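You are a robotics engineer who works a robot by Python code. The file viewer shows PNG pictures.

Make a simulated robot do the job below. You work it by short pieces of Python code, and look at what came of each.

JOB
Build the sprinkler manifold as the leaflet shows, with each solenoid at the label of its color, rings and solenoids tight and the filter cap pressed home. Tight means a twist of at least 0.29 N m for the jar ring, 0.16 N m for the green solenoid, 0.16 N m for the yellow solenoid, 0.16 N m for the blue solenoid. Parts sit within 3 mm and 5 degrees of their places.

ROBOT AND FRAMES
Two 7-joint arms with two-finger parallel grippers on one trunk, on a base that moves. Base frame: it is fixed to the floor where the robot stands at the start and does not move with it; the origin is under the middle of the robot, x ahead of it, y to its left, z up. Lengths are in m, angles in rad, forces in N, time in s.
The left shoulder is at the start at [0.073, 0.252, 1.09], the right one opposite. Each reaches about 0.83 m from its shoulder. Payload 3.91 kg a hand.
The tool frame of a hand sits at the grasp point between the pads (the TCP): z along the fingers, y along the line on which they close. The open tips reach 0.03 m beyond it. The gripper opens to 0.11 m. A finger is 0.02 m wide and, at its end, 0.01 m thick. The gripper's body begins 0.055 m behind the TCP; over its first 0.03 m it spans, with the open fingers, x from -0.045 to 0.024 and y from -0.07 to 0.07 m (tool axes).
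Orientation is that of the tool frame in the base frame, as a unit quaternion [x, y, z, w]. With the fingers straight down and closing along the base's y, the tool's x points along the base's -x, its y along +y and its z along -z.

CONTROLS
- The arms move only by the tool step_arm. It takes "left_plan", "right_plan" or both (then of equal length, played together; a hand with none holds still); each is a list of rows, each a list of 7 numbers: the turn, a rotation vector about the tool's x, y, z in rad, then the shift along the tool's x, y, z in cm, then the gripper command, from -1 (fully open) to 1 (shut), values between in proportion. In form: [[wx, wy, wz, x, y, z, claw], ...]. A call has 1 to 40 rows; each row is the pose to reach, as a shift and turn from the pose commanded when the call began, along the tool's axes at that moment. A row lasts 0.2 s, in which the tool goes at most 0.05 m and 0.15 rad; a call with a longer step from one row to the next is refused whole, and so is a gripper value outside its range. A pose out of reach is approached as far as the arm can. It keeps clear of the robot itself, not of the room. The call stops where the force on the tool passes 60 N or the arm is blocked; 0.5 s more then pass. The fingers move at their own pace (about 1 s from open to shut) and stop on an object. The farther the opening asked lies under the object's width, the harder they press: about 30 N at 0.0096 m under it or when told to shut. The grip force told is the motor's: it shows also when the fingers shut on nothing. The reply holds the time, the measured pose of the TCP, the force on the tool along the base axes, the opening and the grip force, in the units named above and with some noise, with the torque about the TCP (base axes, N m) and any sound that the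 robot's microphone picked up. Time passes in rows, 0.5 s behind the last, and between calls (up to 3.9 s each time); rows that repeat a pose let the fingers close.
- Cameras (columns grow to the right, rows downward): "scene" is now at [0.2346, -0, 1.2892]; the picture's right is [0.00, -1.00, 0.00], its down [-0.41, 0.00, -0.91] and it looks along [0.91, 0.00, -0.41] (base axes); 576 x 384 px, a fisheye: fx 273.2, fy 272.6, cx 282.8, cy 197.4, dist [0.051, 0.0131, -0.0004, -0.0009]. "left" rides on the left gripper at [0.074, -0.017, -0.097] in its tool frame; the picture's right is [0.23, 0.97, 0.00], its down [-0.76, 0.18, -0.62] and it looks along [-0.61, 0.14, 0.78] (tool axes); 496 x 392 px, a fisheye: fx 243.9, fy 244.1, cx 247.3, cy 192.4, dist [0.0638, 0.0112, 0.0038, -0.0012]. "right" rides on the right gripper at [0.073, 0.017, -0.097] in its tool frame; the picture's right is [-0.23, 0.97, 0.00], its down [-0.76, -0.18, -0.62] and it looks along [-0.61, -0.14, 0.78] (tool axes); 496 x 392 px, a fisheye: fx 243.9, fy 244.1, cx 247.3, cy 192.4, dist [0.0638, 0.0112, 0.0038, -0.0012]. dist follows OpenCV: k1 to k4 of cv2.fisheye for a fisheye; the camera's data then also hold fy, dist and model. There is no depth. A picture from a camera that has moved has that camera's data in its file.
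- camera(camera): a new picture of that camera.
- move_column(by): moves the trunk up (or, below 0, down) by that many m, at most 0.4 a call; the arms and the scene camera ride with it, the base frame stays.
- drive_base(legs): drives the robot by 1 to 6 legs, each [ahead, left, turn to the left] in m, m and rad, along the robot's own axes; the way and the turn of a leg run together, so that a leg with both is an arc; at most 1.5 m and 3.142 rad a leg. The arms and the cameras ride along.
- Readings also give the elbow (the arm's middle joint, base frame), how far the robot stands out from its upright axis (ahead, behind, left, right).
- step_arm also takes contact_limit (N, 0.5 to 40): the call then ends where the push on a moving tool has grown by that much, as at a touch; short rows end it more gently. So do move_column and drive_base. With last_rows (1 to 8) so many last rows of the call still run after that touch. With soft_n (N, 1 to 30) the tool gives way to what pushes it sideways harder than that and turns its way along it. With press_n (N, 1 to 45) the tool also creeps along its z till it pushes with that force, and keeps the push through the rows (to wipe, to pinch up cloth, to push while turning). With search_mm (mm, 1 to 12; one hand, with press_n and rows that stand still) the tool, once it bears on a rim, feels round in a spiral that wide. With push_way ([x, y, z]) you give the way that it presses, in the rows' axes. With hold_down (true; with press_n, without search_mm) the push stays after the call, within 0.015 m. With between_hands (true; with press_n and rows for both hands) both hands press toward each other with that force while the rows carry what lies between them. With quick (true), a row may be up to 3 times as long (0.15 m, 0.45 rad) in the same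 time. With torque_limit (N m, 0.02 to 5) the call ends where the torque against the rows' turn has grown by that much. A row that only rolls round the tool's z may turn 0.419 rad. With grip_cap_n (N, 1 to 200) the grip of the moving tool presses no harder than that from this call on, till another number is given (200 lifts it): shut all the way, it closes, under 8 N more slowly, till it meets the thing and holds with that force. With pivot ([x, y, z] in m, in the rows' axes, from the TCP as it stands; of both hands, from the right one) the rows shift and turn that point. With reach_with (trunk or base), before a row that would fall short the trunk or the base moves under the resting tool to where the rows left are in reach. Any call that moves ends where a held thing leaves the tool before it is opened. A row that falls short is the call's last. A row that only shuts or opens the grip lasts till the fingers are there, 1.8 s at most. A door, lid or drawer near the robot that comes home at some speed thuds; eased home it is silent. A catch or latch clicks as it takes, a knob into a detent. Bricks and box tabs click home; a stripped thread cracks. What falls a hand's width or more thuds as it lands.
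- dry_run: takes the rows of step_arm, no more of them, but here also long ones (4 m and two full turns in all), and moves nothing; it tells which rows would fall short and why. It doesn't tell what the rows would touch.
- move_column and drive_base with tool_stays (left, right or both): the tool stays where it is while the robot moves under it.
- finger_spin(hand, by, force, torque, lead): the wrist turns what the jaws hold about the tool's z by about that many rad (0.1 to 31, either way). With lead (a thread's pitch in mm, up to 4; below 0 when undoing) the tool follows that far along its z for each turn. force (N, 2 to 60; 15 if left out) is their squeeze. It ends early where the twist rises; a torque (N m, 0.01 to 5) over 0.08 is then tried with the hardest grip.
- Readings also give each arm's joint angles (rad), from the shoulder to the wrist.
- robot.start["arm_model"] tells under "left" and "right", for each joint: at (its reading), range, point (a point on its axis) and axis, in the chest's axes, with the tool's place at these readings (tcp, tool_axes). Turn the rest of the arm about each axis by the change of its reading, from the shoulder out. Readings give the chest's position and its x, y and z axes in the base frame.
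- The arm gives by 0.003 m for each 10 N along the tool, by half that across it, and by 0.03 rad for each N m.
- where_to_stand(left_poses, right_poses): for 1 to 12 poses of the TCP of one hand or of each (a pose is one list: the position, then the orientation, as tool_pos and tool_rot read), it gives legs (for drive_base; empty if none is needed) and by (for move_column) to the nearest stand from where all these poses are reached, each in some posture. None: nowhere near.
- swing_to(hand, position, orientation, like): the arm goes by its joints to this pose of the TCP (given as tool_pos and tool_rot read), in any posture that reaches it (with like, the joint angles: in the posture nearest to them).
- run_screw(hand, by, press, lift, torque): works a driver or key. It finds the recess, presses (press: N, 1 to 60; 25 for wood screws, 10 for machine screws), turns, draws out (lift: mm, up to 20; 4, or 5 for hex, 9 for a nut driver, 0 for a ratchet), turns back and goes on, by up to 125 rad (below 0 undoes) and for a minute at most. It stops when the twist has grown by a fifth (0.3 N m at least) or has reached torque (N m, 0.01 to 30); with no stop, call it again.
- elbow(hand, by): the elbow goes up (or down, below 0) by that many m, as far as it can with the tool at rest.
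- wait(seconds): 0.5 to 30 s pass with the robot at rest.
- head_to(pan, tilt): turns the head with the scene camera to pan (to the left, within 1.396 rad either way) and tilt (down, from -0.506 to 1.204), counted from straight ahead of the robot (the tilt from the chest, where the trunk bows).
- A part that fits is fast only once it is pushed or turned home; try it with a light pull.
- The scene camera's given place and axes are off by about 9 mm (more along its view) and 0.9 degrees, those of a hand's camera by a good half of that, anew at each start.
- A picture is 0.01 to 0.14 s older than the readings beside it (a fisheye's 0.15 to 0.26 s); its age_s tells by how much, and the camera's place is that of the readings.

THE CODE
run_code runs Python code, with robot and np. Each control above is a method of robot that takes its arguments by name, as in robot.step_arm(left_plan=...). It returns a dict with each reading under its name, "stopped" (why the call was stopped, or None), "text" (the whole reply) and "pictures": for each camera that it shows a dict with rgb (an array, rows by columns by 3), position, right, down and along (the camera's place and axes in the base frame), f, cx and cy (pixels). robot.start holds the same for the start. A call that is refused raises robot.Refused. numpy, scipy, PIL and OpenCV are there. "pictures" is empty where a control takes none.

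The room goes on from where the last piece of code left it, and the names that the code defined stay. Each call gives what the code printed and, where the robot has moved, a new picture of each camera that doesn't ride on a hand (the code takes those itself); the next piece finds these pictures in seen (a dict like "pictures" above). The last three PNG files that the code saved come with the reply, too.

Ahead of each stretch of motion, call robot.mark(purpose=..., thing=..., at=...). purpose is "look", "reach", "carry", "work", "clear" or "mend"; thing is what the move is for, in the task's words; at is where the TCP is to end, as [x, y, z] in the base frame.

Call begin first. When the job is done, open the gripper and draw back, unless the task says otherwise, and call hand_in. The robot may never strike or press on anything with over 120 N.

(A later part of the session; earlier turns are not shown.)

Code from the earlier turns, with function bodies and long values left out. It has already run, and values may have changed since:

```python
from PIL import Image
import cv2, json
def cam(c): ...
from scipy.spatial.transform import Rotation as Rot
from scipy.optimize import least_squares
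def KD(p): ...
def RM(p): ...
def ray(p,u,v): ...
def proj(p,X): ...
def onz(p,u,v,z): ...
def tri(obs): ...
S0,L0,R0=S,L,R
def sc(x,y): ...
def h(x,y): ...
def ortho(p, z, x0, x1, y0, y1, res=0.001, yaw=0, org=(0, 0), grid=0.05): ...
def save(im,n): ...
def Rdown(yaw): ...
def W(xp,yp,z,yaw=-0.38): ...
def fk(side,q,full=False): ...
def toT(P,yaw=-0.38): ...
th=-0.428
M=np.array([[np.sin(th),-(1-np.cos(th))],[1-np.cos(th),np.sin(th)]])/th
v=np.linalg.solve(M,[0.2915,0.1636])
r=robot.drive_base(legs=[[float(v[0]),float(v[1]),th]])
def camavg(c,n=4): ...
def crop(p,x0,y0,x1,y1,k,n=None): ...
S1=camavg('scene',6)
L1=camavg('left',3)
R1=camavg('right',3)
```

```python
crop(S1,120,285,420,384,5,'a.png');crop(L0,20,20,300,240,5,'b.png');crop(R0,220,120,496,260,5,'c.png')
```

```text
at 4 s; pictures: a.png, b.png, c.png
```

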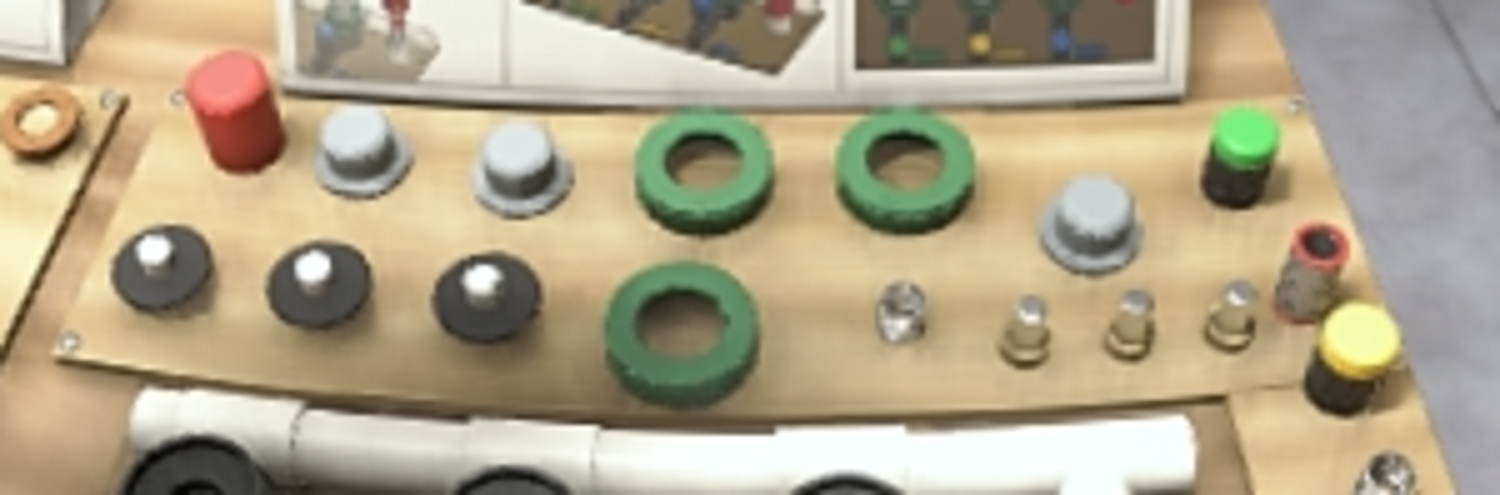

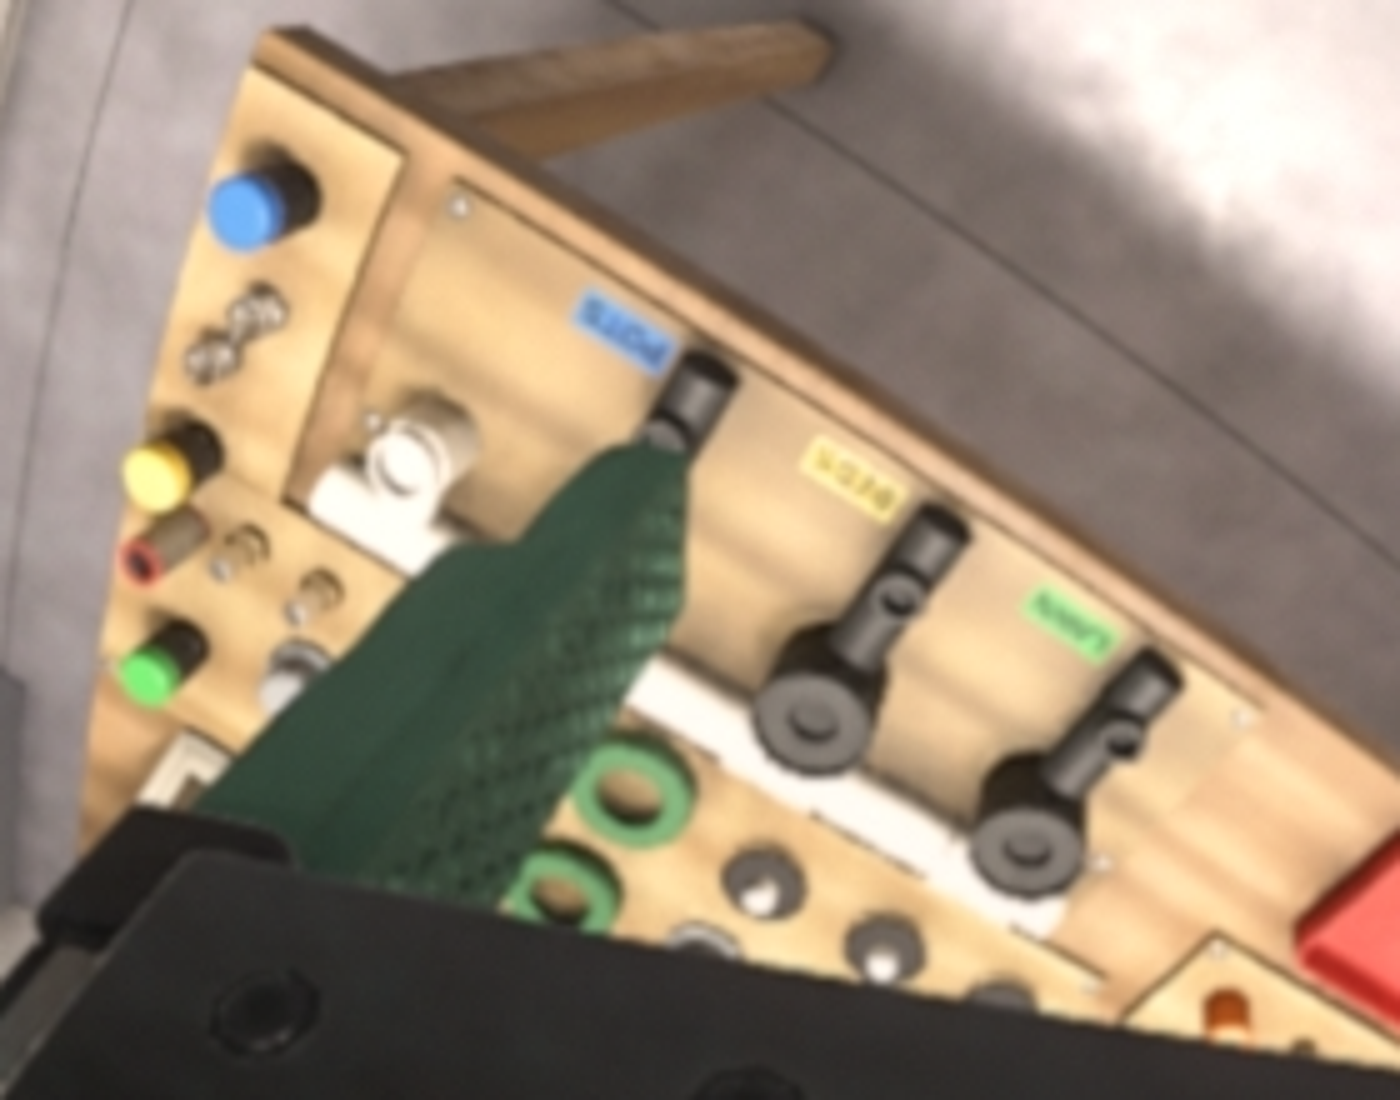

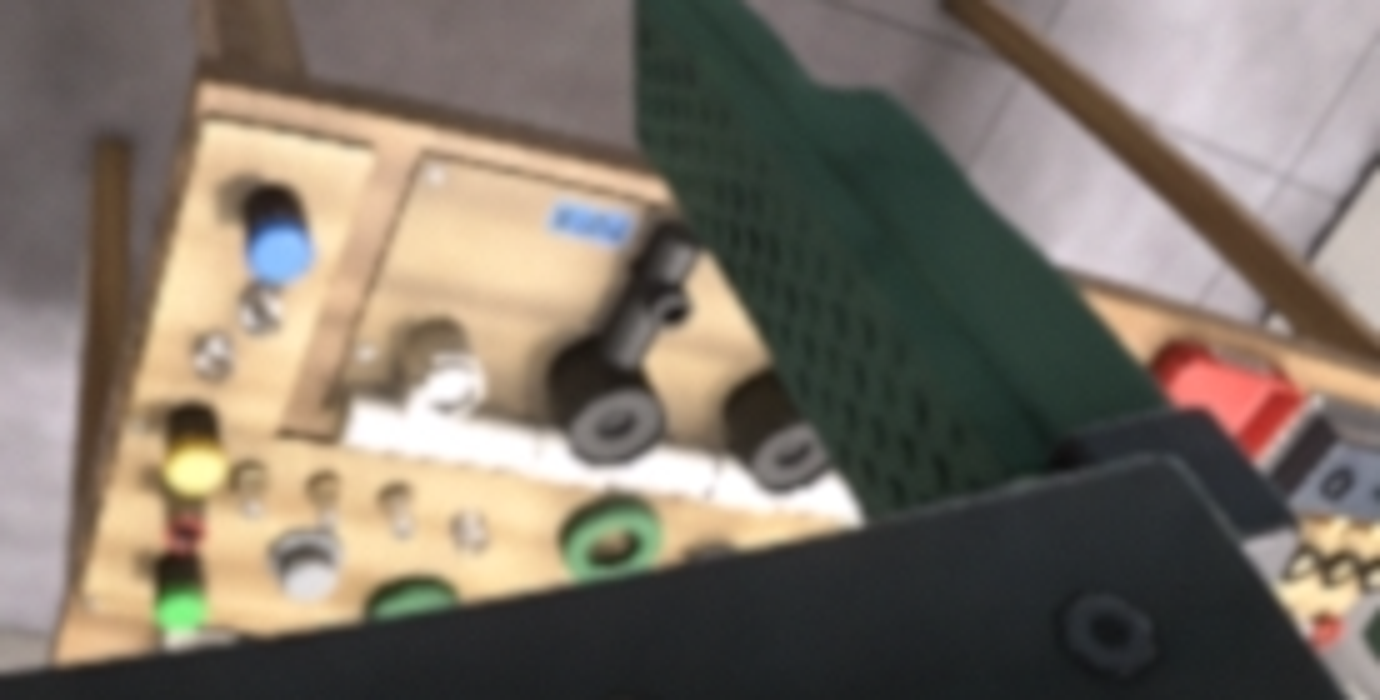

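```python
YAW=-0.432;ORG=np.array([0.2871,0.164,0])
RT=Rot.from_euler('z',YAW).as_matrix()
def b2t(P): return (np.asarray(P,float)-ORG)@RT
def t2b(P): return np.asarray(P,float)@RT.T+ORG
def picT(p,c):
    q=dict(p);q['position']=b2t(p['position'])
    for k in('right','down','along'): q[k]=np.asarray(p[k])@RT
    Rm=RM(q);U,_,Vt=np.linalg.svd(Rm);Rm=U@Vt
    q['right'],q['down'],q['along']=Rm.T
    q['cam']=c;return q
V={}
for n,p,c in(('S0',S0,'scene'),('L0',L0,'left'),('R0',R0,'right'),('S1',S1,'scene'),('L1',L1,'left'),('R1',R1,'right')): V[n]=picT(p,c)
CAL={c:np.zeros(6) for c in('scene','left','right')}
def fix(p,cal=None):
    e=(cal or CAL)[p['cam']];q=dict(p);Rm=RM(p)
    q['position']=p['position']+Rm@e[:3];Rm=Rm@Rot.from_rotvec(e[3:]).as_matrix()
    q['right'],q['down'],q['along']=Rm.T;return q
OBS=[]
def add(view,x0,y0,k,d,sig=0.6):
    for n,(x,y) in d.items(): OBS.append((view,n,x0+(x+.5)/k-.5,y0+(y+.5)/k-.5,sig))
add('L1',0,0,3,dict(sTFL=(958,249),sTBL=(885,441),sTBR=(179,318),sBBL=(926,120),sO1=(1045,178),sO2=(936,447),yel=(155,109),grn=(191,277),scr=(161,179),cap=(845,423),D1=(898,302),D2=(788,273),D3=(671,247),B1=(757,383),B2=(648,351),B3=(288,251),V1=(862,77),V2=(658,28),P1=(328,170),P2=(269,167),P3=(216,163),G1=(547,200),G2=(524,328),G3=(397,309)))
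add('R1',0,0,3,dict(sBFR=(823,190),sBBR=(852,343),sBFL=(1371,130),sTFL=(1385,351),sTBR=(772,604),sO1=(1432,275),blu=(727,277),yel=(765,466),scr=(783,517),grn=(818,581),cap=(1337,506),D1=(1358,408),D2=(1288,420),D3=(1213,425),B3=(901,531),V1=(1331,275),V2=(1202,291),V3=(1047,313),O1=(1346,176),O2=(1204,186),O3=(1039,206),F=(908,333),G3=(999,543),P1=(943,465),P2=(885,475),P3=(828,486)))
add('S1',120,285,5,dict(sTFL=(69,343),sTBL=(178,97),sTBR=(1296,105),sO2=(108,99),cap=(229,81),B1=(355,130),B2=(516,147),B3=(1094,203),grn=(1248,129),yel=(1362,333),scr=(1321,244),D1=(154,248),D2=(312,264),D3=(484,278),P1=(1031,305),P2=(1137,300),P3=(1239,292),G1=(682,324),G2=(703,162),G3=(906,160)))
add('L0',20,20,5,dict(sBFR=(459,206),sBBR=(372,420),sBFL=(1243,716),sBBL=(1101,861),sO1=(1218,948),blu=(242,213),yel=(153,472),scr=(141,563),grn=(146,679),V1=(1027,851),V2=(813,723),O1=(1123,741),O2=(898,599),F=(402,460),D2=(881,968),D3=(758,900),G1=(631,796),P2=(297,612),P3=(222,568)))
add('R0',220,120,5,dict(sBFR=(435,176),sBBR=(367,352),blu=(280,255),yel=(196,471),grn=(181,611),scr=(184,533),B3=(309,579),V3=(615,425),O3=(669,305),F=(450,386),G1=(613,543),P1=(403,527),P2=(326,516),P3=(252,507)))
add('S0',170,130,5,dict(sBFR=(797,1095),sBBR=(862,918),sBFL=(47,808),sTFL=(180,607),sTBR=(1116,694),blu=(991,1024),yel=(1052,817),grn=(1044,672),scr=(1055,748),cap=(340,471),V1=(215,672),V2=(400,735),V3=(608,798),O1=(140,755),O2=(325,830),O3=(547,910),F=(793,860),D1=(256,560),D2=(353,590),D3=(461,622),B1=(416,524),B2=(519,556),B3=(908,690),G1=(580,678),G2=(645,597),G3=(788,631)))
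PT={}
def ba(verbose=True):
    names=sorted({o[1] for o in OBS})
    names=[n for n in names if sum(o[1]==n for o in OBS)>1]
    ob=[o for o in OBS if o[1] in names]
    X0=np.array([tri([(fix(V[o[0]]),o[2],o[3]) for o in ob if o[1]==n])[0] for n in names])
    cs=['scene','left','right'];sg=np.array([[.005]*3+[.009]*3,[.003]*3+[.005]*3,[.003]*3+[.005]*3])
    views=sorted({o[0] for o in ob})
    idx={v:[i for i,o in enumerate(ob) if o[0]==v] for v in views}
    ni=np.array([names.index(o[1]) for o in ob]);uv=np.array([o[2:4] for o in ob]);s=np.array([o[4] for o in ob])
    def f(x):
        cal={c:x[6*i:6*i+6] for i,c in enumerate(cs)};X=x[21:].reshape(-1,3);res=np.zeros((len(ob),2))
        for v in views:
            P=X[ni[idx[v]]]
            if v in('S0','L0','R0'): P=P@Rot.from_euler('z',x[20]).as_matrix().T+[x[18],x[19],0]
            res[idx[v]]=proj(fix(V[v],cal),P)-uv[idx[v]]
        return np.concatenate([(res/s[:,None]).ravel(),x[:18]/sg.ravel(),x[18:21]/[.002,.002,.002]])
    x0=np.concatenate([CAL[c] for c in cs]+[np.zeros(3),X0.ravel()])
    so=least_squares(f,x0,loss='soft_l1',f_scale=1.5,x_scale=0.001)
    cov=np.sqrt(np.diag(np.linalg.inv(so.jac.T@so.jac)))
    for i,c in enumerate(cs):
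        CAL[c]=so.x[6*i:6*i+6];print(c,CAL[c]*1e3,'+-',cov[6*i:6*i+6]*1e3)
    print('base',so.x[18:21])
    res=f(so.x)[:2*len(ob)].reshape(-1,2)*s[:,None]
    print('rms',{v:round(float(np.sqrt((res[idx[v]]**2).mean())),2) for v in views})
    for o,e in zip(ob,res):
        if np.hypot(*e)>1.5: print(' out',o[:2],e)
    for i,n in enumerate(names):
        PT[n]=so.x[21+3*i:24+3*i]
        if verbose: print(n,PT[n],np.round(cov[21+3*i:24+3*i]*1e3,1))
ba()
```

```text
scene [  4.7359   2.8789 -21.9616  -2.6475  15.1818  -3.3704] +- [2.9129 2.8052 2.8258 3.2493 4.4865 4.2984]
left [ 0.7228  3.2743  0.1845 -5.3169  4.2396 -5.5849] +- [2.6441 2.8456 2.453  4.11   4.2202 3.9372]
right [ 0.6165  0.8691  3.6085 -9.7163 -1.3295  1.3987] +- [2.2193 2.4433 2.6009 4.0235 3.6889 3.7668]
base [ 0.0002 -0.0023 -0.0004]
rms {'L0': 0.3, 'L1': 0.21, 'R0': 0.37, 'R1': 0.51, 'S0': 0.31, 'S1': 0.21}
 out ('R1', 'D3') [-0.6988  2.3316]
 out ('R1', 'V1') [1.7927 0.5122]
B1 [0.6022 0.1795 0.8581] [3.9 3.8 5.1]
B2 [0.5973 0.1095 0.8579] [3.8 3.3 5. ]
B3 [ 0.5708 -0.1258  0.8539] [3.5 2.4 4.7]
D1 [0.5318 0.2479 0.8542] [3.4 4.3 4.9]
D2 [0.5318 0.1801 0.8551] [3.3 3.7 4.6]
D3 [0.531  0.1118 0.8555] [3.3 3.3 4.6]
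F [ 0.4149 -0.1074  0.8705] [2.9 2.4 4.7]
G1 [0.5197 0.0362 0.8485] [3.1 2.8 4.6]
G2 [0.6    0.0316 0.85  ] [3.7 2.9 4.9]
G3 [ 0.601  -0.0521  0.8502] [3.6 2.6 4.7]
O1 [0.3506 0.1865 0.8694] [3.1 4.1 4.9]
O2 [0.3511 0.082  0.8696] [2.9 3.2 4.7]
O3 [ 0.3536 -0.0214  0.8652] [2.9 2.9 5.1]
P1 [ 0.5164 -0.0927  0.8618] [3.1 2.4 4.6]
P2 [ 0.5179 -0.1331  0.859 ] [3.2 2.4 4.7]
P3 [ 0.518  -0.1723  0.859 ] [3.2 2.4 4.7]
V1 [0.416  0.1871 0.8719] [2.9 3.6 4.4]
V2 [0.4165 0.0828 0.8726] [2.8 3.  4.2]
V3 [ 0.4151 -0.0232  0.8766] [3.3 3.  5.4]
blu [ 0.3609 -0.203   0.8689] [2.7 2.4 4.7]
cap [0.6081 0.2355 0.8751] [4.1 4.3 5.2]
grn [ 0.5902 -0.1917  0.8701] [3.7 2.5 4.7]
sBBL [0.4274 0.2342 0.8334] [3.1 4.1 5.1]
sBBR [ 0.4297 -0.1383  0.8338] [3.  2.4 5.2]
sBFL [0.3281 0.2346 0.8324] [3.4 4.8 5.8]
sBFR [ 0.3303 -0.1388  0.8331] [2.7 2.4 5. ]
sO1 [0.4358 0.3134 0.8353] [3.2 4.8 5.1]
sO2 [0.6272 0.3142 0.835 ] [5.1 5.6 7.1]
sTBL [0.63   0.2769 0.8388] [5.  5.1 6.9]
sTBR [ 0.6359 -0.2346  0.8334] [4.2 2.8 5.2]
sTFL [0.4935 0.2776 0.8364] [3.3 4.6 5.1]
scr [ 0.5272 -0.2047  0.8728] [3.3 2.4 4.6]
yel [ 0.4861 -0.2092  0.8692] [3.1 2.4 4.6]
at 4 s; pictures: none, as the robot has not moved
```

```python
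LAST={'r':r}
def pose(side,r=None):
    r=r or LAST['r']
    return b2t(r[side+'_tool_pos']),Rot.from_matrix(RT.T)*Rot.from_quat(r[side+'_tool_rot'])
def yawof(Rr):
    m=(Rr*Rot.from_quat([0,1,0,0]).inv()).as_matrix();return np.arctan2(m[1,0],m[0,0])
def gcmd(w): return float(np.clip(1-2*w/0.11,-1,1))
GR={'left':-1.0,'right':-1.0}
def smooth_poly(P,rad):
    P=[np.asarray(p,float) for p in P];out=[P[0]]
    for i in range(1,len(P)-1):
        a,b,c=P[i-1],P[i],P[i+1];la,lc=np.linalg.norm(b-a),np.linalg.norm(c-b)
        if la<1e-6 or lc<1e-6: continue
        r1=min(rad,la*(0.5 if i>1 else 0.7));r2=min(rad,lc*(0.5 if i<len(P)-2 else 0.7))
        s=b+(a-b)/la*r1;e=b+(c-b)/lc*r2
        for t in np.linspace(0,1,12): out.append((1-t)**2*s+2*t*(1-t)*b+t*t*e)
    out.append(P[-1]);return np.array(out)
def plan(side,pts,R1=None,grip=None,v=0.035,n=None,rad=0.04,gspan=(0,1),rspan=(0,1),w=0.12,hold=0,nmin=2):
    p0,R0_=pose(side)
    if R1 is None: R1=R0_
    elif np.isscalar(R1): R1=Rdown(R1)
    pts=np.atleast_2d(np.asarray(pts,float))
    Q=smooth_poly([p0]+list(pts),rad);d=np.r_[0,np.cumsum(np.linalg.norm(np.diff(Q,axis=0),axis=1))]
    rv=(R0_.inv()*R1).as_rotvec()
    if n is None: n=int(max(nmin,np.ceil(1.34*d[-1]/v),np.ceil(1.34*np.linalg.norm(rv)/w/(rspan[1]-rspan[0]))))
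    t=np.arange(1,n+1)/n;a=0.25
    s=np.where(t<a,t*t/(2*a*(1-a)),np.where(t>1-a,1-(1-t)**2/(2*a*(1-a)),(t-a/2)/(1-a)))
    g0=GR[side];g1=g0 if grip is None else grip;rows=[]
    for si in s:
        P=np.array([np.interp(si*d[-1],d,Q[:,k]) for k in range(3)])
        fg=np.clip((si-gspan[0])/(gspan[1]-gspan[0]),0,1);fr=np.clip((si-rspan[0])/(rspan[1]-rspan[0]),0,1)
        rows.append([*map(float,rv*fr),*map(float,R0_.inv().apply(P-p0)*100),float(g0+(g1-g0)*fg)])
    return rows+[rows[-1]]*hold
def rep(r,sides=('left','right')):
    for sd in sides:
        p,Rr=pose(sd,r);z=Rr.apply([0,0,1])
        print(sd,'p',p,'yaw %.3f tilt'%yawof(Rr),np.round(z[:2],4),'F',np.round(np.array(r[sd+'_ft_force'])@RT,1),'T',np.round(np.array(r[sd+'_torque'])@RT,2),'w',r[sd+'_grip_width'],'gf',r[sd+'_gripper_force'],'q',r[sd+'_joint angles'])
    known={'pictures','text','trunk travel left (down, up)','robot x, y, heading','stands out','chest position','chest axes','head pan, tilt'}
    print('  ',{k:v for k,v in r.items() if k not in known and not k.startswith(('left_','right_'))},{k:v for k,v in r.items() if k.startswith(('left_','right_')) and k.split('_',1)[1] not in('tool_pos','tool_rot','ft_force','torque','grip_width','gripper_force','joint angles','elbow')})
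def run(left=None,right=None,**kw):
    a={}
    if left is not None: a['left_plan']=left
    if right is not None: a['right_plan']=right
    r=robot.step_arm(**a,**kw);LAST['r']=r
    if left is not None: GR['left']=left[-1][6]
    if right is not None: GR['right']=right[-1][6]
    rep(r,[s for s,x in(('left',left),('right',right)) if x is not None]);return r
def go(side,pts,R1=None,grip=None,kw={},**k):
    return run(**{side:plan(side,pts,R1,grip,**k)},**kw)
def mark(purpose,thing,at): robot.mark(purpose=purpose,thing=thing,at=[round(float(x),4) for x in t2b(at)])
rep(r)
def dry(side,pts,yaw=0):
    p0,R0_=pose(side);rv=(R0_.inv()*Rdown(yaw)).as_rotvec()
    rows=[[*map(float,rv),*map(float,R0_.inv().apply(np.array(P)-p0)*100),-1.0] for P in pts]
    print(robot.dry_run(**{side+'_plan':rows})['text'])
dry('left',[[.49,.2,1.02],[.532,.248,.87],[.416,.187,.92],[.415,-.022,.92],[.415,-.022,.98],[.608,.2355,.89],[.6,.11,.87],[.6,.03,.87],[.415,-.107,.93]])
dry('right',[[.38,-.22,1.03],[.4,-.2,.87],[.416,.187,.92],[.351,.187,.92],[.351,.187,.98],[.59,-.19,.89],[.6,-.05,.87],[.361,-.203,.88]])
```

```text
left p [0.4971 0.1441 1.1771] yaw 0.001 tilt [0. 0.] F [-1.   0.1  0.7] T [-0.01 -0.05 -0.01] w 0.1098 gf 0.0 q [2.599, 0.485, -1.44, 1.466, 1.998, -1.957, 1.094]
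right p [ 0.3178 -0.1832  1.1864] yaw 0.001 tilt [0.002  0.0004] F [-0.2  0.2  0. ] T [ 0.02 -0.    0.02] w 0.1098 gf 0.1 q [2.592, 0.726, -1.117, 2.058, -0.813, 2.011, -1.545]
   {'stopped': None, 't': 3.7} {}
every row is in reach
right hand would fall short: row 3, 4, 5 (row 3: the arm would meet the robot's body; short by 0.021 m and 0.0 rad; another posture of the arm reaches the last pose; with reach_with the robot looks for a place from which the rows are in reach)
at 4 s; pictures: scene
```

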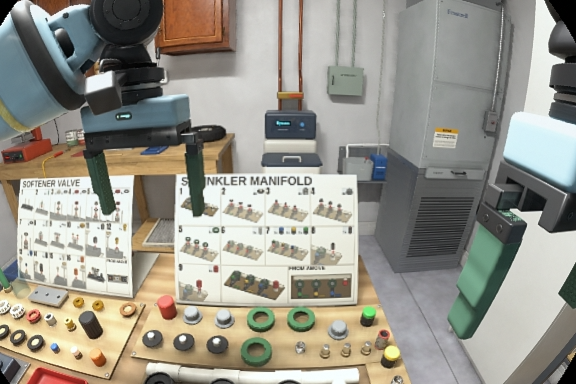

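```python
mark('reach','diaphragm',[0.532,0.248,0.872])
lp=plan('left',[[0.485,0.20,1.01]],0,gcmd(0.07),n=8)
rp=plan('right',[[0.40,-0.21,1.02]],0,gcmd(0.07),n=8)
run(lp,rp)
def snap(side,name,n=3):
    V[name]=picT(camavg(side,n),side);V[name]['tool']=pose(side) if side!='scene' else None
    V[name]['w']=LAST['r'].get(side+'_grip_width');return V[name]
snap('left','L2');snap('right','R2')
crop(V['L2'],0,0,496,280,3,'a.png');crop(V['R2'],0,0,496,280,3,'b.png')
```

```text
left p [0.4856 0.2007 1.0094] yaw 0.001 tilt [0. 0.] F [-0.2 -0.8 -0.8] T [-0.02  0.01  0.01] w 0.0694 gf 0.0 q [2.372, 0.771, -1.58, 1.876, 1.808, -1.682, 1.119]
right p [ 0.403  -0.2103  1.0207] yaw 0.001 tilt [-0.0039 -0.0009] F [-0.8 -0.4  0.4] T [ 0.02 -0.04  0.01] w 0.0706 gf 0.0 q [2.332, 0.897, -1.424, 2.176, -1.262, 1.756, -1.824]
   {'stopped': None, 't': 6.2, "left joints allow a turn about the tool's z of": [4.014, -1.92], "right joints allow a turn about the tool's z of": [4.887, -1.222]} {}
at 6 s; pictures: scene, a.png, b.png
```

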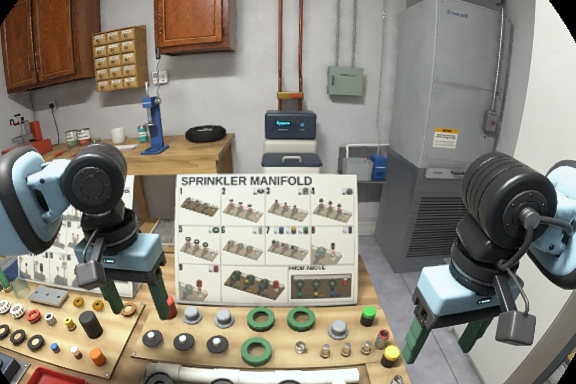

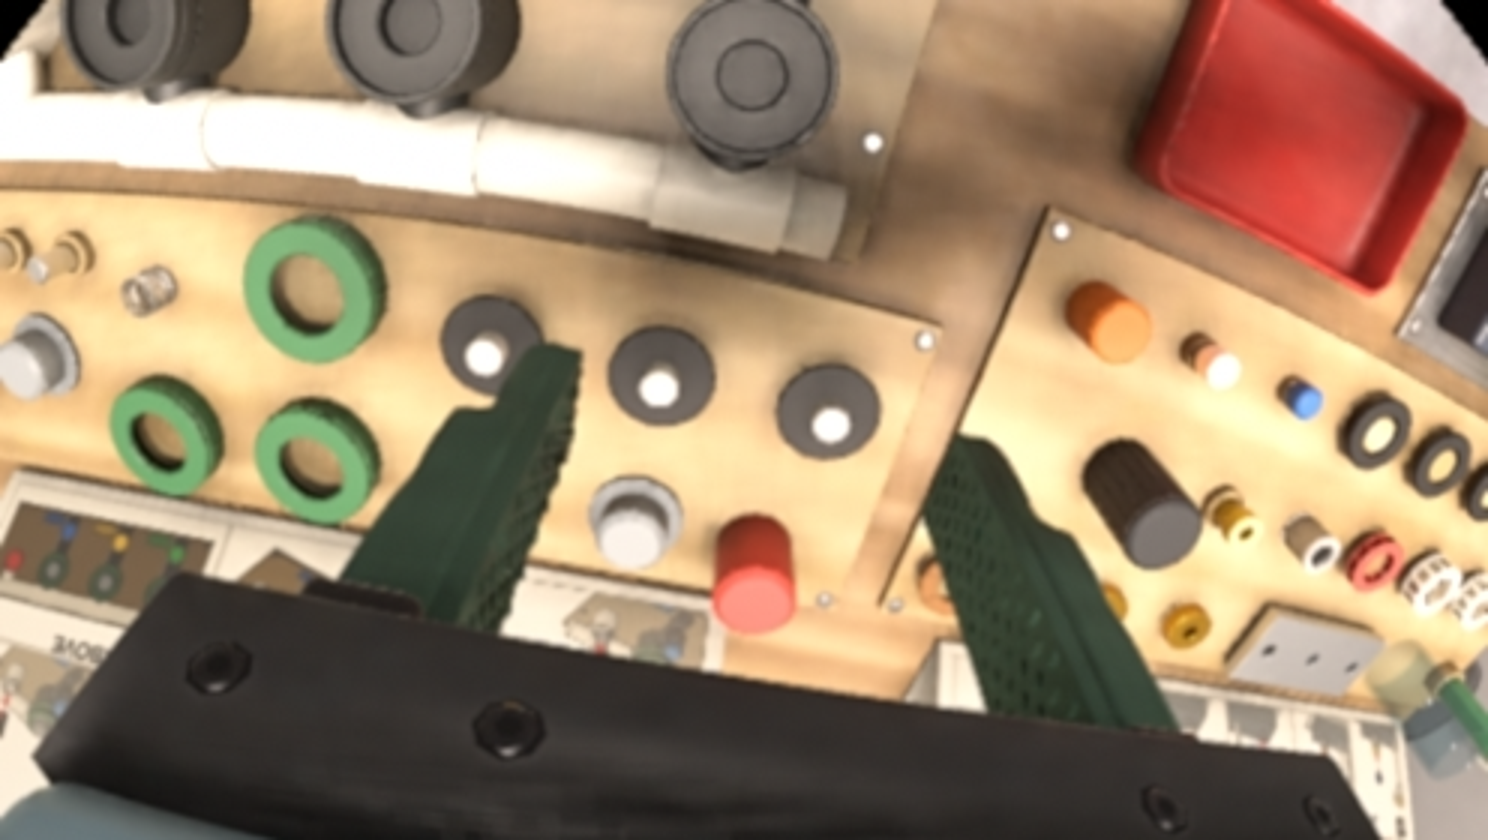

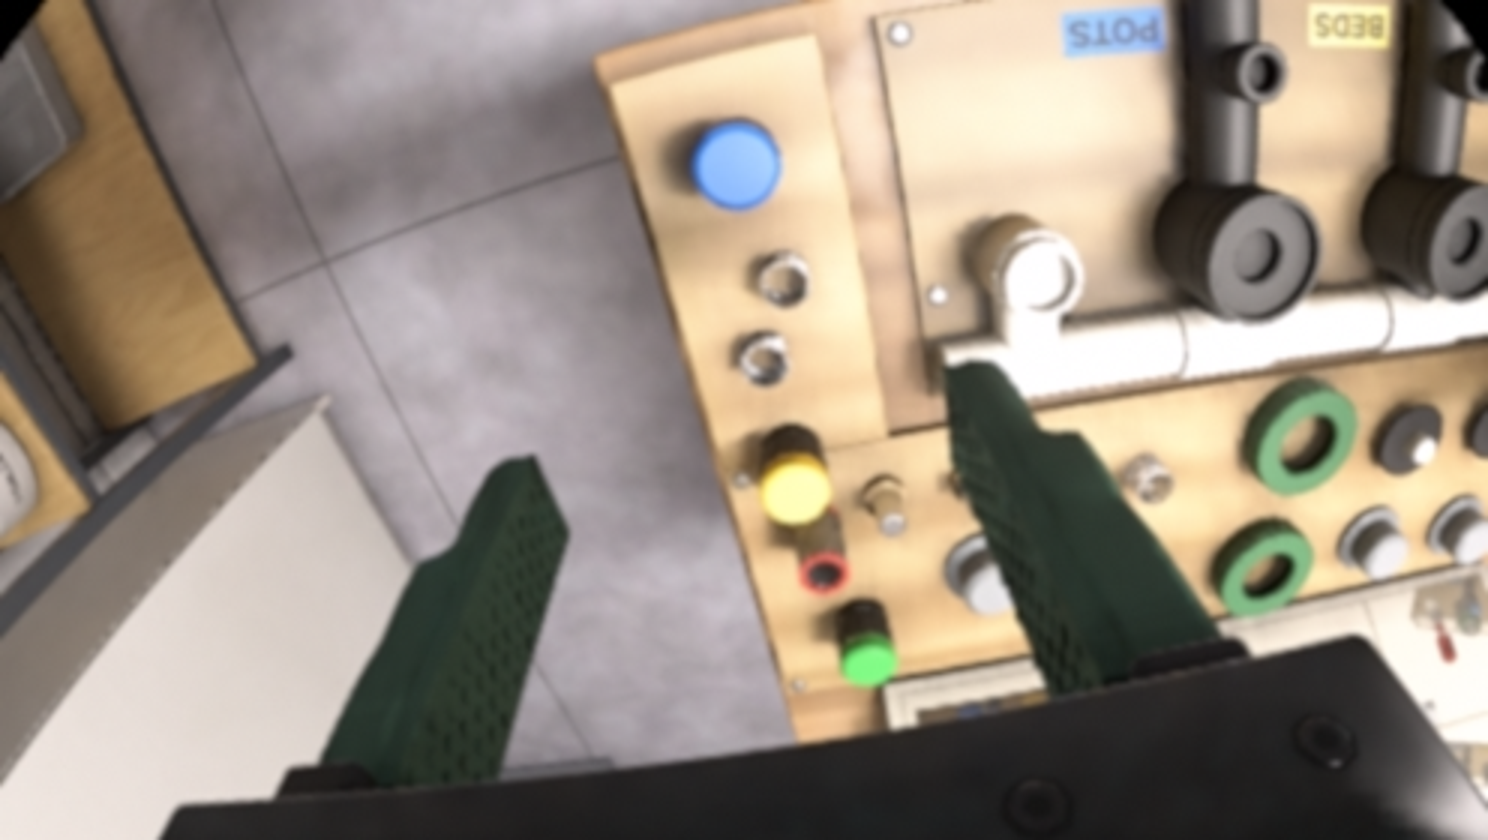

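```python
snap('scene','S2',6);crop(V['S2'],170,168,365,310,7,'a.png')
mark('look','valve bodies',pose('left')[0])
r=robot.head_to(pan=0,tilt=0.85);LAST['r']=r;rep(r);print(r['head pan, tilt'])
snap('scene','S3',4);print(V['S3']['position'],V['S3']['along'])
crop(V['S3'],110,130,460,340,4,'b.png')
dry('right',[[.4,-.2,.87],[.416,.083,.92],[.351,.083,.92],[.351,-.02,.98],[.59,-.19,.89],[.6,-.05,.87],[.361,-.203,.88]])
```

```text
left p [0.4856 0.2009 1.0095] yaw 0.001 tilt [0. 0.] F [-0.3 -1.1 -0.4] T [ 0.04 -0.01 -0.01] w 0.0694 gf 0.0 q [2.372, 0.771, -1.58, 1.876, 1.808, -1.684, 1.119]
right p [ 0.4031 -0.2103  1.0207] yaw 0.001 tilt [-0.0039 -0.0009] F [-0.3 -0.6  0.6] T [0.01 0.   0.01] w 0.0705 gf 0.0 q [2.332, 0.897, -1.424, 2.176, -1.26, 1.756, -1.826]
   {'stopped': None, 't': 7.5} {}
[0.0, 0.852]
[ 0.2209 -0.0006  1.247 ] [ 0.6592 -0.0007 -0.7519]
every row is in reach
at 7 s; pictures: scene, a.png, b.png
```

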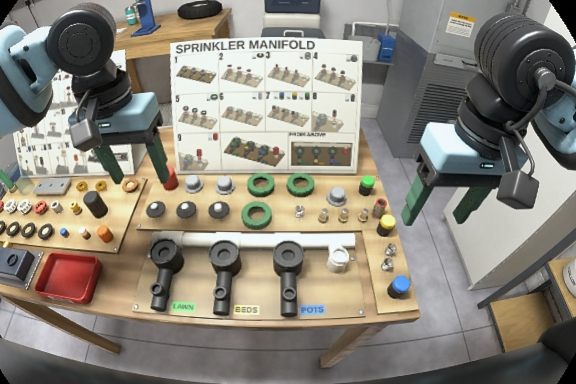

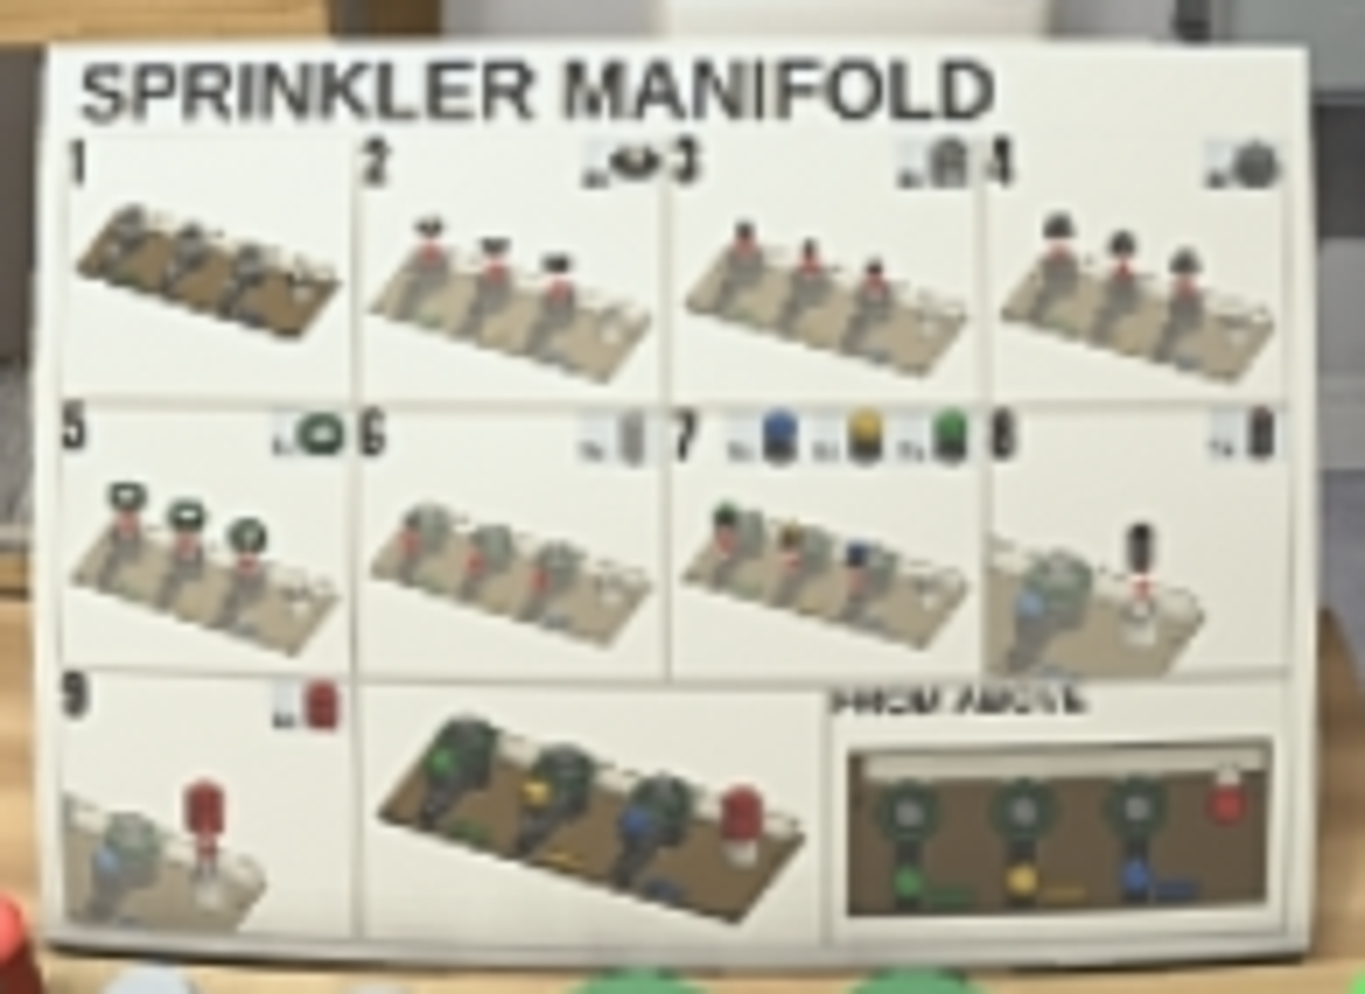

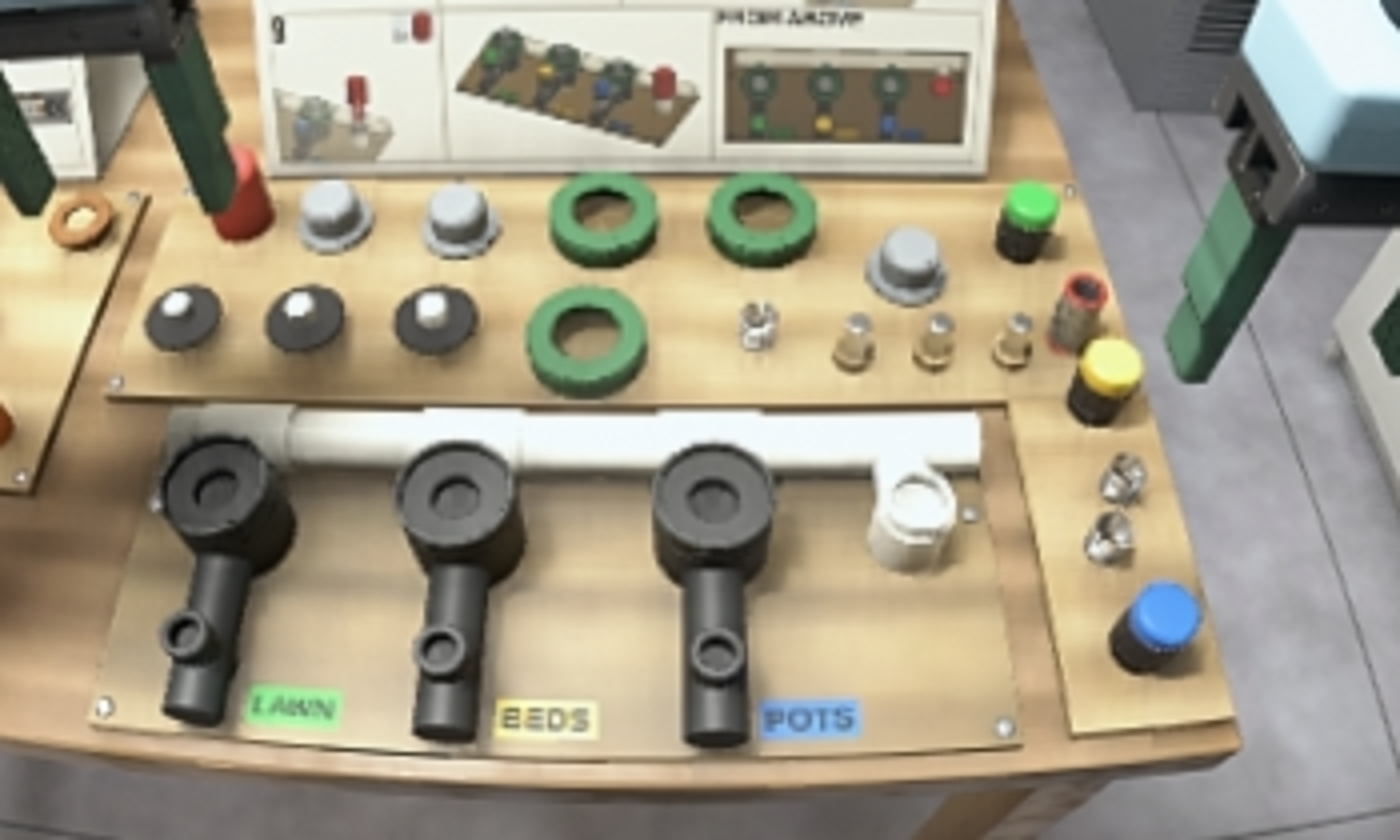

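```python
OBS=[o for o in OBS if (o[0],o[1]) not in(('R1','D3'),('R1','V1'))]
OBS=[o if o[1][0]!='V' else (*o[:4],1.2) for o in OBS]
add('L2',0,0,3,dict(sBBL=(872,142),sTFL=(925,340),sTBL=(825,599),sO1=(1061,230),sO2=(895,604),D1=(831,425),D2=(659,389),D3=(483,357),cap=(753,599),B1=(632,537),G1=(307,291),G2=(312,464),G3=(161,439),P1=(38,269)),0.4)
add('R2',0,0,3,dict(sBFR=(900,33),sBBR=(938,295),sTBR=(798,685),blu=(737,165),yel=(795,494),scr=(824,571),grn=(869,666),P3=(892,522),O3=(1262,71),F=(1044,274),G1=(1307,440),G3=(1268,573),D3=(1425,453),B2=(1388,556)),0.4)
add('S3',110,130,4,dict(sBFL=(104,707),sBFR=(1005,727),sBBR=(969,513),sTFL=(115,382),sTBR=(1070,190),sO2=(133,196),sO1=(20,477),blu=(1168,611),yel=(1112,360),grn=(1032,201),scr=(1085,291),O1=(184,635),O2=(438,650),O3=(717,653),F=(923,498),D1=(175,303),D2=(298,303),D3=(430,303),P1=(859,323),P2=(940,323),P3=(1021,323),B1=(330,200),B2=(457,203),B3=(911,248),G1=(586,332),G2=(602,210),G3=(763,210)),0.5)
ba()
def tooldraw(name,pts,x0,y0,x1,y1,k,cal=None):
    p=fix(V[name],cal);t,Rr=V[name]['tool'];im=np.array(crop(p,x0,y0,x1,y1,k))
    for P in pts:
        u=proj(p,t+Rr.apply(P));cv2.circle(im,(int(round((u[0]+.5-x0)*k-.5)),int(round((u[1]+.5-y0)*k-.5))),3,(255,0,255),-1)
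    return im
def tips(w): return [[sx*.01,sy*(w/2+t),.03] for sx in(1,-1) for sy in(1,-1) for t in(0,.01)]
save(tooldraw('L2',tips(V['L2']['w']),140,100,360,200,6),'a.png');save(tooldraw('R2',tips(V['R2']['w']),140,100,360,200,6),'b.png')
```

```text
scene [  3.9852   7.082  -13.431    0.7868  17.1725  -0.4103] +- [2.3517 1.8435 1.0399 2.5966 2.7084 1.1713]
left [  0.3865   5.3071   8.979  -11.1946   2.8678  -2.1288] +- [2.1248 1.917  1.4538 1.9632 2.1535 1.6838]
right [  1.4639  -2.906   12.8048 -18.7618  -1.0773   6.5852] +- [2.0376 1.8926 1.3512 1.5275 1.5534 1.7233]
base [0.0014 0.001  0.0002]
rms {'L0': 0.34, 'L1': 0.39, 'L2': 0.14, 'R0': 0.37, 'R1': 0.32, 'R2': 8.75, 'S0': 0.36, 'S1': 0.23, 'S3': 0.25}
 out ('R2', 'G3') [-45.3882   9.0818]
B1 [0.6145 0.1822 0.8462] [2.4 2.2 2.8]
B2 [0.6087 0.1101 0.8494] [2.2 2.3 2.2]
B3 [ 0.5801 -0.1261  0.8451] [2.3 2.1 2.5]
D1 [0.5426 0.2505 0.8454] [2.1 2.3 2.7]
D2 [0.5424 0.1823 0.8464] [2.  2.2 2.4]
D3 [0.5426 0.1137 0.8467] [1.9 2.1 2. ]
F [ 0.4234 -0.1071  0.8615] [1.8 2.1 2.2]
G1 [0.5288 0.0373 0.8405] [1.8 2.1 1.9]
G2 [0.61   0.0327 0.8411] [2.2 2.2 2.2]
G3 [ 0.6096 -0.0503  0.8417] [2.2 2.2 2.2]
O1 [0.36   0.19   0.8591] [2.1 2.8 3.5]
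O2 [0.3601 0.0848 0.8591] [2.  2.3 3.3]
O3 [ 0.3606 -0.0208  0.8584] [1.6 2.1 2.1]
P1 [ 0.526  -0.0924  0.8518] [1.9 2.1 2. ]
P2 [ 0.5269 -0.133   0.85  ] [2.2 2.1 2.5]
P3 [ 0.5264 -0.1727  0.8498] [2.1 2.1 2.3]
V1 [0.4252 0.1897 0.866 ] [2.4 2.7 4.1]
V2 [0.4256 0.0846 0.8634] [2.3 2.4 3.4]
V3 [ 0.4225 -0.023   0.869 ] [4.5 3.7 6.5]
blu [ 0.3682 -0.2033  0.8597] [1.7 2.1 2.3]
cap [0.6193 0.2375 0.8666] [2.6 2.3 2.9]
grn [ 0.6002 -0.1931  0.861 ] [2.4 2.1 2.3]
sBBL [0.4382 0.2371 0.8252] [1.8 2.3 3.6]
sBBR [ 0.4387 -0.1382  0.823 ] [1.9 2.1 2.5]
sBFL [0.3379 0.2388 0.8216] [2.  3.1 3.9]
sBFR [ 0.3381 -0.1384  0.8225] [1.6 2.  2.3]
sO1 [0.4469 0.3172 0.8255] [1.9 2.5 2.8]
sO2 [0.6391 0.3168 0.8272] [3.4 2.9 4. ]
sTBL [0.6428 0.2804 0.8287] [3.4 2.7 4.2]
sTBR [ 0.6453 -0.2354  0.825 ] [2.7 2.2 2.6]
sTFL [0.5049 0.2805 0.8272] [2.  2.4 2.9]
scr [ 0.5358 -0.2055  0.8631] [2.2 2.1 2.3]
yel [ 0.4954 -0.2101  0.8598] [2.1 2.1 2.4]
at 7 s; pictures: a.png, b.png
```

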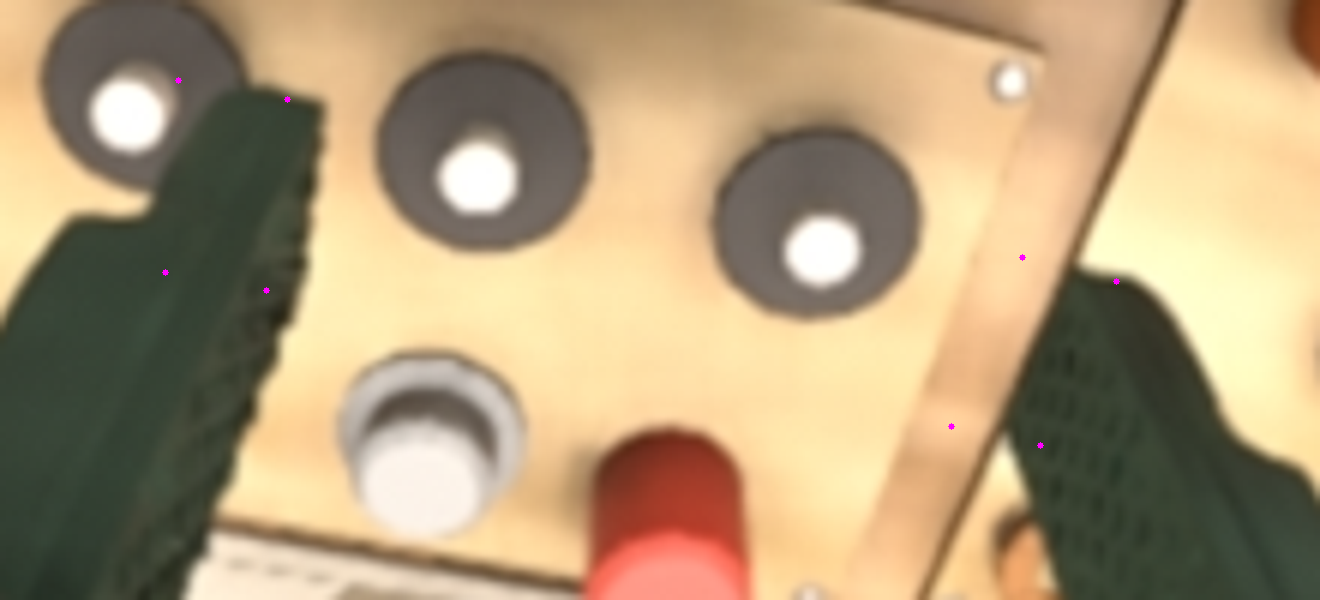

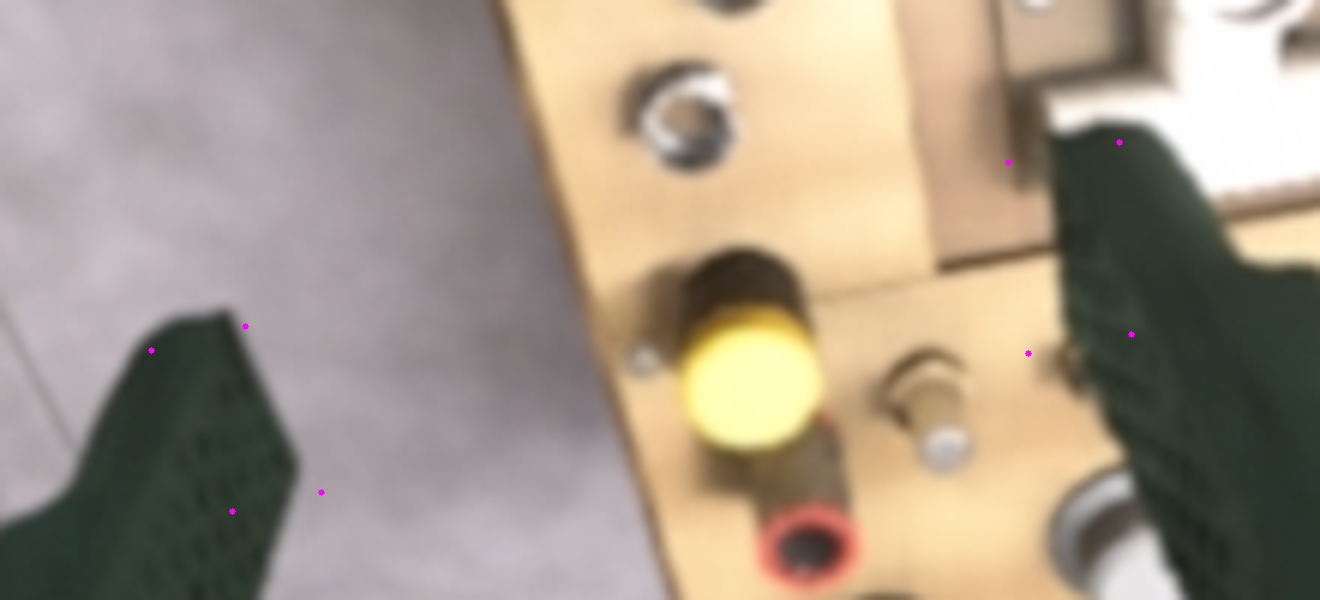

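```python
OBS=[(o[0],'G2',*o[2:]) if (o[0],o[1])==('R2','G3') else o for o in OBS]
def gam(p,g=0.6):
    q=dict(p);q['rgb']=(255*(p['rgb']/255.)**g).astype(np.uint8);return q
def sheet(items,k,cols,n,g=1):
    ims=[np.array(crop(gam(V[v],g),x,y,x+w,y+hh,k)) for v,x,y,w,hh in items]
    rows=[np.hstack(ims[i:i+cols]) for i in range(0,len(ims),cols)]
    save(np.vstack(rows),n)
sheet([('L1',135,100,40,50),('L1',325,140,40,50),('L2',170,105,40,50),('L2',300,135,40,50),('R1',130,148,40,50),('R1',335,105,40,50),('R2',160,140,40,50),('R2',305,110,40,50)],10,4,'a.png',0.6)
```

```text
at 7 s; pictures: a.png
```

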